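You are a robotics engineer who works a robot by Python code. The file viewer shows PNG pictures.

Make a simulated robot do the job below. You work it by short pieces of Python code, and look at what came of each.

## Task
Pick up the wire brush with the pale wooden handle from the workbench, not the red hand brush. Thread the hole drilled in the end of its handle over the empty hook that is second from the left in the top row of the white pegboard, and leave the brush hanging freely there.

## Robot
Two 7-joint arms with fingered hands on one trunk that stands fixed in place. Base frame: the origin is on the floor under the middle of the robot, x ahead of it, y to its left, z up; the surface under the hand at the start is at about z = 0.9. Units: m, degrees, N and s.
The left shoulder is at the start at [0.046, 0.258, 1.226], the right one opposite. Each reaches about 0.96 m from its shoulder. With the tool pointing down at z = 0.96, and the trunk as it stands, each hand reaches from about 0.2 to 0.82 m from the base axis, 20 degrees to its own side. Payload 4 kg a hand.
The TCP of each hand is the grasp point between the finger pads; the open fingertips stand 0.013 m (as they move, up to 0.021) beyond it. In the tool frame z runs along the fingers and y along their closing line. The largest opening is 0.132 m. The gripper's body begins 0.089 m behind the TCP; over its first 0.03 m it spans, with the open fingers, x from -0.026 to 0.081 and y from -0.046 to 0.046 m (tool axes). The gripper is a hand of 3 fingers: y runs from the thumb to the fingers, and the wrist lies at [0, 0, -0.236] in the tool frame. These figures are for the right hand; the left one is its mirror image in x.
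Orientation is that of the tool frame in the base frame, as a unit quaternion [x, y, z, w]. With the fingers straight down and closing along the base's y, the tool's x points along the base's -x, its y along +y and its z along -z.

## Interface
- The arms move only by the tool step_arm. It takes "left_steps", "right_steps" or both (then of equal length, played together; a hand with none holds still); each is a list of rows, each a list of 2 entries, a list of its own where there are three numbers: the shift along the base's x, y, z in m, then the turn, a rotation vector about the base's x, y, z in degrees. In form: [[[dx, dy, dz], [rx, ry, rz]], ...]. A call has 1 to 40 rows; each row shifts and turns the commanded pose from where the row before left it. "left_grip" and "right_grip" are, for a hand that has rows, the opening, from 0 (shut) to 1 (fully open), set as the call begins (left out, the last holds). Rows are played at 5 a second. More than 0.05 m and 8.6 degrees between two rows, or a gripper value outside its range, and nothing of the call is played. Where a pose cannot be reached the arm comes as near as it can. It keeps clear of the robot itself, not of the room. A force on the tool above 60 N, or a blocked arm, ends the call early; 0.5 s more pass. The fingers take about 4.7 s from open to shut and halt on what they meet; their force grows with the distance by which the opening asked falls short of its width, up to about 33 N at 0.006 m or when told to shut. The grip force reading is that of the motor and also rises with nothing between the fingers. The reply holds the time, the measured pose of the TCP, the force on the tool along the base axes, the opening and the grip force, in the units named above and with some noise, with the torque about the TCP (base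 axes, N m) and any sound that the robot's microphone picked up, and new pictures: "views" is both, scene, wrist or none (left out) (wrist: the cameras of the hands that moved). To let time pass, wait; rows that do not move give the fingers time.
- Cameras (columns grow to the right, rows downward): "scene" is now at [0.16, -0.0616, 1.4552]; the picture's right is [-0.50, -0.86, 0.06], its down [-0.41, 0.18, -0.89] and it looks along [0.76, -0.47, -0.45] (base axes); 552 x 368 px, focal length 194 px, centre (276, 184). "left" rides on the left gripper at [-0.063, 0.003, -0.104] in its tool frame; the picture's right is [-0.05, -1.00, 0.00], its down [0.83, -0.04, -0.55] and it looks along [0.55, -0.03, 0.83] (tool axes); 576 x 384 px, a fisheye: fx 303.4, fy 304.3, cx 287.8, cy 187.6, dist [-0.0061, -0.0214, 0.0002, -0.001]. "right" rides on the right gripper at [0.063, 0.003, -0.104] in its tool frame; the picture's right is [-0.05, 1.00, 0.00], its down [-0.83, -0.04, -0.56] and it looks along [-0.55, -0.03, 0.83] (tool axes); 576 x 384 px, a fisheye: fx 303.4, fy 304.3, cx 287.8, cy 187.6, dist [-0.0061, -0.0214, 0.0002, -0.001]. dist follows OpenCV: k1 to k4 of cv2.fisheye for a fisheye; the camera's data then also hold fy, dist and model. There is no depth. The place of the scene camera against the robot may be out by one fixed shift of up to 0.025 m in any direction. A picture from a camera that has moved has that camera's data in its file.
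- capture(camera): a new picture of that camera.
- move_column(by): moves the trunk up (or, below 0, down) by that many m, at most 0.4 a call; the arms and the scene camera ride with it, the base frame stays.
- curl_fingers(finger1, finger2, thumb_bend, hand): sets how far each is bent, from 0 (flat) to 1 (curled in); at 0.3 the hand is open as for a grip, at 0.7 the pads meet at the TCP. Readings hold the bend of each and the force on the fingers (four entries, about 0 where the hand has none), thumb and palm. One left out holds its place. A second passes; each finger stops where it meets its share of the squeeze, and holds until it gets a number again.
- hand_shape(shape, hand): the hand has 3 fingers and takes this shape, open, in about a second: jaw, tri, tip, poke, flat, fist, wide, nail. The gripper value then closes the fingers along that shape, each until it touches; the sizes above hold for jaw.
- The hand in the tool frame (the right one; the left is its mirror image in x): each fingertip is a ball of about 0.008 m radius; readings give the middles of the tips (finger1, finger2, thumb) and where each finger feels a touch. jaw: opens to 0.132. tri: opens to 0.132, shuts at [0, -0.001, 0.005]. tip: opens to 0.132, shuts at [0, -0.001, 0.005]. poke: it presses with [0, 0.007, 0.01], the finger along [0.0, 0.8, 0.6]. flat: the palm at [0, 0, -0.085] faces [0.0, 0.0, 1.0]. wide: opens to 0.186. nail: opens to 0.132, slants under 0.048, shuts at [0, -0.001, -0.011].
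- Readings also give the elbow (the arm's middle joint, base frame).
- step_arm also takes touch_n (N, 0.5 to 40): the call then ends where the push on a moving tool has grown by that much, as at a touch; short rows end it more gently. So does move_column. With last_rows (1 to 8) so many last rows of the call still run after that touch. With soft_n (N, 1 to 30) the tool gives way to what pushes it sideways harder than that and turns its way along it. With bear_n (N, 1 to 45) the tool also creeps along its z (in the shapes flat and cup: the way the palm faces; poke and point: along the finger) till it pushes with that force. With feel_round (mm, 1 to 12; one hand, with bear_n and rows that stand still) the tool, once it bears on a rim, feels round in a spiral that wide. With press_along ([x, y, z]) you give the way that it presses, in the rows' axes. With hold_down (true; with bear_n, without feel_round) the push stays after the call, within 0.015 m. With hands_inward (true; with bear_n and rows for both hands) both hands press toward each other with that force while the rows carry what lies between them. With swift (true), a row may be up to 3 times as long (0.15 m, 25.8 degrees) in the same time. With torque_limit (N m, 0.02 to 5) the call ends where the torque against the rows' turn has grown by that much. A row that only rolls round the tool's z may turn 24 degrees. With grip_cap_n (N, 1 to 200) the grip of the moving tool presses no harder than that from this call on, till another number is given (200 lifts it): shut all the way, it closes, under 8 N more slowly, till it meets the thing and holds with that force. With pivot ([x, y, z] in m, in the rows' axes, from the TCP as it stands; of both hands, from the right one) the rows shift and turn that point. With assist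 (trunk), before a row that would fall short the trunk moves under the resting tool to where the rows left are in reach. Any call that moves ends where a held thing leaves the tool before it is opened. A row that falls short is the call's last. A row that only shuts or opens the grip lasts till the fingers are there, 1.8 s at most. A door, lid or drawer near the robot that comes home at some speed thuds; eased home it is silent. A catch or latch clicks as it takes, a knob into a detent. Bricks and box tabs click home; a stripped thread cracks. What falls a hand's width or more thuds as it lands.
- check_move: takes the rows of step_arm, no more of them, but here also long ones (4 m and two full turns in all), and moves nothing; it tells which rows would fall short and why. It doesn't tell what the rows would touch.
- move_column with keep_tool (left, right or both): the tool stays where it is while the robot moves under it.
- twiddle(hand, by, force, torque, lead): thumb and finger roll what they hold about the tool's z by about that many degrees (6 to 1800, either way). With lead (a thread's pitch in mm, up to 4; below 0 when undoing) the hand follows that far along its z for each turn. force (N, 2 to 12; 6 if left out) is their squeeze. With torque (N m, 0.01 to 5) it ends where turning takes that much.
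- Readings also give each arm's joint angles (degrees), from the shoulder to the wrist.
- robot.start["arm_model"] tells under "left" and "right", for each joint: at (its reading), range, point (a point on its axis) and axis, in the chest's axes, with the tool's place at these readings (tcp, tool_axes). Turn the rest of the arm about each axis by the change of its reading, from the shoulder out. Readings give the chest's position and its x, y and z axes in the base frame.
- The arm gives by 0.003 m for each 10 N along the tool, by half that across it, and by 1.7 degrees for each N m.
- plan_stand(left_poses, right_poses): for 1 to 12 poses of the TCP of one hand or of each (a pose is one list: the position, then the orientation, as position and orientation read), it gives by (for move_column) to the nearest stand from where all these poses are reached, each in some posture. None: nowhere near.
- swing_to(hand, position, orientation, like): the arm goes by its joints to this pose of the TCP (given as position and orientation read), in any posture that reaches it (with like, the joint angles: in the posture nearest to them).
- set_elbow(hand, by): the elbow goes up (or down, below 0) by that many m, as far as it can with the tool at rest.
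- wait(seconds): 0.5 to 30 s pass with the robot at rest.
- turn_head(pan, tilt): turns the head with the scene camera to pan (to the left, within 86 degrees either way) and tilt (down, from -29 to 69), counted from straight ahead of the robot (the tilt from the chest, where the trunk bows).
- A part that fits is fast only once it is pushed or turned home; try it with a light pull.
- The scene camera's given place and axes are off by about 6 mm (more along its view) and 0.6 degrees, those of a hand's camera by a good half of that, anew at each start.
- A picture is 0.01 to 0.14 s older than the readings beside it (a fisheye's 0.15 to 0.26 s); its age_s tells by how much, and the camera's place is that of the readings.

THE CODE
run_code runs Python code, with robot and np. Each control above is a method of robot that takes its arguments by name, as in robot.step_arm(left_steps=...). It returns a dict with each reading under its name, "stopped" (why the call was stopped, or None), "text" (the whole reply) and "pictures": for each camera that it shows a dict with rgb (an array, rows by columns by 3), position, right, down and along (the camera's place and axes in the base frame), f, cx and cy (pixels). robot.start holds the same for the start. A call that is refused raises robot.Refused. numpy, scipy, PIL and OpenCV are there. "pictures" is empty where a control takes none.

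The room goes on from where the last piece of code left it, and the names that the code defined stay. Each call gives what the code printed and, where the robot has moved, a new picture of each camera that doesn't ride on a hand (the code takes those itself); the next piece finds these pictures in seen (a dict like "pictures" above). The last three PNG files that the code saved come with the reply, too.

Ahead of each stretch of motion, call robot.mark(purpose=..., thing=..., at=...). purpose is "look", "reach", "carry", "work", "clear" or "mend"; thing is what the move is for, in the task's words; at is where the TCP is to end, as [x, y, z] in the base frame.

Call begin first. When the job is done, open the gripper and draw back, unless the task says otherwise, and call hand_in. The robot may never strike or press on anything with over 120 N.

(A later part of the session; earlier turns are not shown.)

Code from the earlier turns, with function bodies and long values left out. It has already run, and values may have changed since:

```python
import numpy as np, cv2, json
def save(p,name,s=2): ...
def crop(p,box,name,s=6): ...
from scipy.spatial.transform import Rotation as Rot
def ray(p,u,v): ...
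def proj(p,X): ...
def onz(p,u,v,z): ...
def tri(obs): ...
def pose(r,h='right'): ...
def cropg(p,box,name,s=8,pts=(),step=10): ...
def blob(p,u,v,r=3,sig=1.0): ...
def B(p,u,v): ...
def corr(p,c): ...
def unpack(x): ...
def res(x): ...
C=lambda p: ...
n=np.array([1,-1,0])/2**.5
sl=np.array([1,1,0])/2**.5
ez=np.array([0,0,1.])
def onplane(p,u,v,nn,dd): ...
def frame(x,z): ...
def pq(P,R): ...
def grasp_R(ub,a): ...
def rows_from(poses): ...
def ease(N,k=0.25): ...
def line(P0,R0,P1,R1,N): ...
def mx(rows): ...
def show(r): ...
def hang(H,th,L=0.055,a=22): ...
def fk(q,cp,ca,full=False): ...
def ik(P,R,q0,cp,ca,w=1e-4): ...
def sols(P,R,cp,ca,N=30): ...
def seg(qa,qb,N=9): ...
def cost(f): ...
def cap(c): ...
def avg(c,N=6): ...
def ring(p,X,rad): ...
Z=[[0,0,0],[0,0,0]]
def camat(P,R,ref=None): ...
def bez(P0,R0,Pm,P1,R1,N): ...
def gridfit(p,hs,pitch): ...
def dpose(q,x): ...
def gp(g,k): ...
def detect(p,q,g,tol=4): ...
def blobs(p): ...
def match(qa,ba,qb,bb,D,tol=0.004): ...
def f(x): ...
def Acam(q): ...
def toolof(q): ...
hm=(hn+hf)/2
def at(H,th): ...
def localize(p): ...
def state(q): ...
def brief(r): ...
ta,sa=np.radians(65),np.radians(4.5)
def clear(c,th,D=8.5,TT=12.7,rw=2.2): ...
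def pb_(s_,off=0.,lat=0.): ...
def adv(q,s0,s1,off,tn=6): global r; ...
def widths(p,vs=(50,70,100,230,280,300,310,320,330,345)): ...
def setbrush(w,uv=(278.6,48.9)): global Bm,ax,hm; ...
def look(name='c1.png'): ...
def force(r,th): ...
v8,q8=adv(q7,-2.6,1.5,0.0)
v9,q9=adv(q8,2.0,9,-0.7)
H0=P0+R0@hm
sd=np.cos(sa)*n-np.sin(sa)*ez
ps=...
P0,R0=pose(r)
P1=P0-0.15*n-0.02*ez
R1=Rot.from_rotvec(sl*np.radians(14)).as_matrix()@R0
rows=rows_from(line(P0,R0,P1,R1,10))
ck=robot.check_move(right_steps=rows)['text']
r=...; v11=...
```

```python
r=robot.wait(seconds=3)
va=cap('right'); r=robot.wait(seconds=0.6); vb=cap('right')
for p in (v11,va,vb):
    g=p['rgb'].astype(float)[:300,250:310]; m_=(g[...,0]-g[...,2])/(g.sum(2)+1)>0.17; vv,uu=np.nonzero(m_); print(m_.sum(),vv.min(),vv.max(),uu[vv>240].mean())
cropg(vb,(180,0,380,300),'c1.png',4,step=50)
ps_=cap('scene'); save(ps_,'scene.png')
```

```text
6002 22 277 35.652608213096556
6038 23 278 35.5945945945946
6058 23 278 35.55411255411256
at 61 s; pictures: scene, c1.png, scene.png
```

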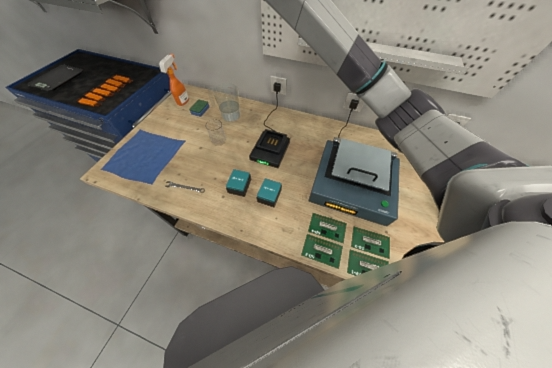

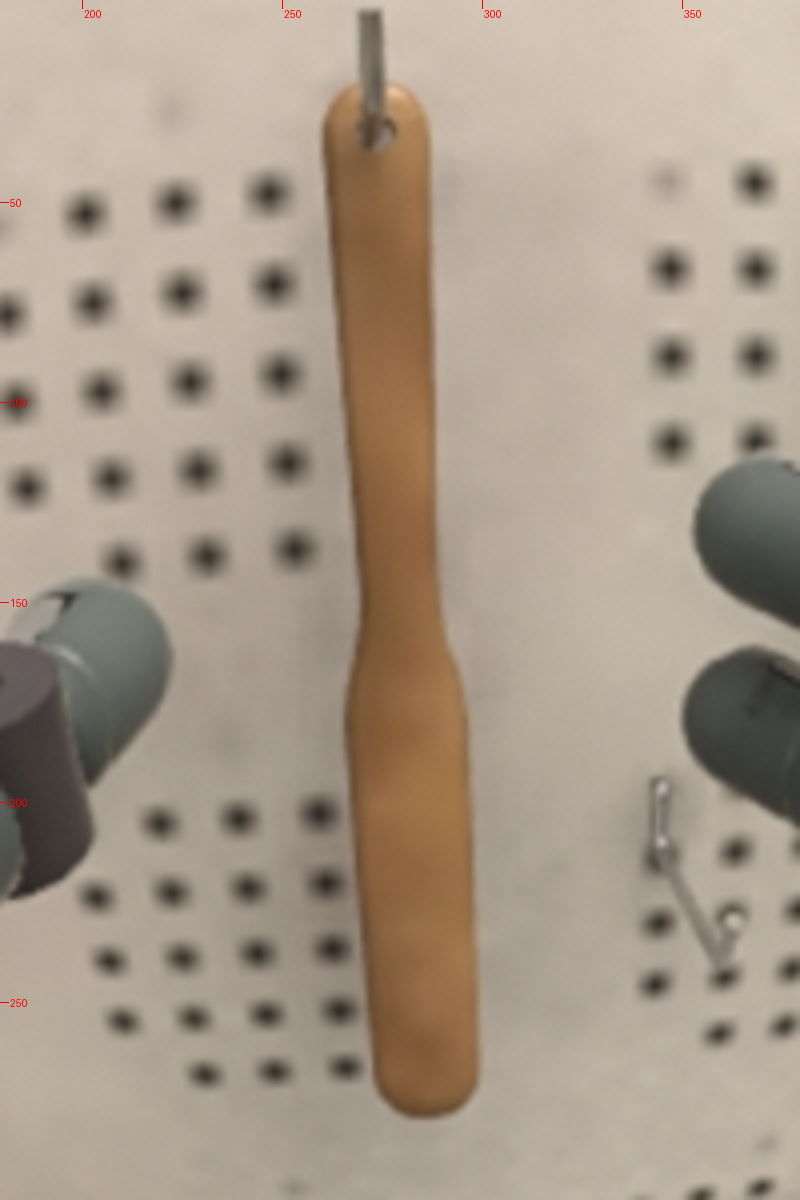

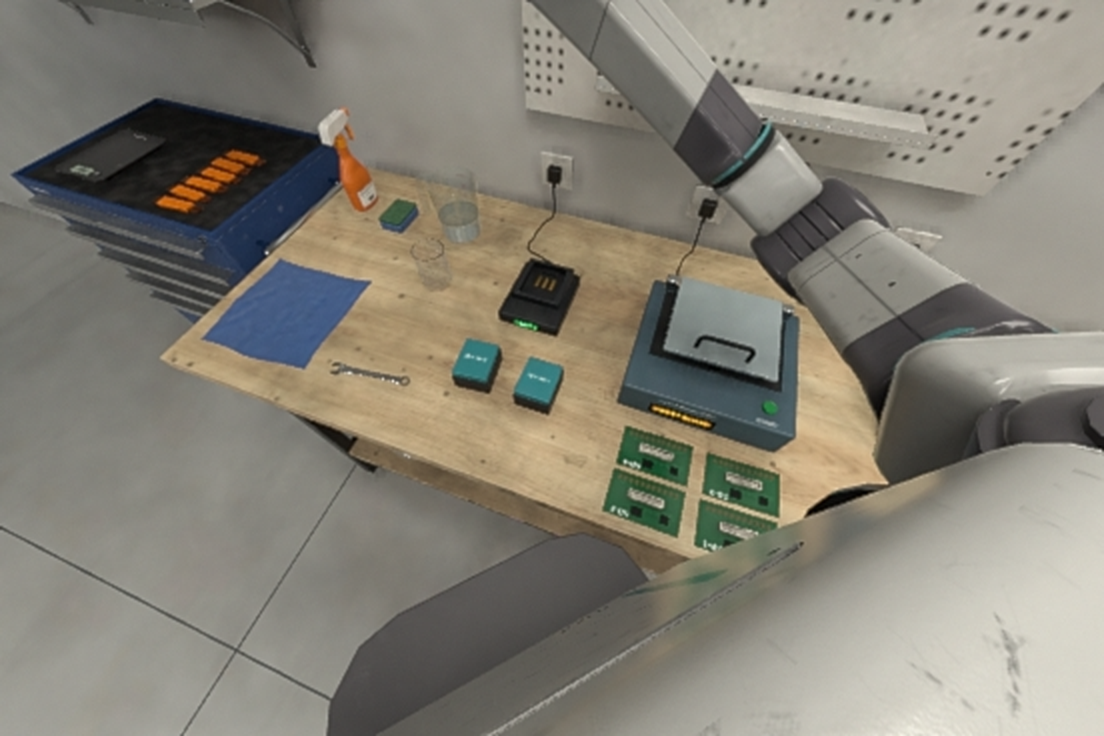

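Request:
hand_in()

```text
Handed in.
```

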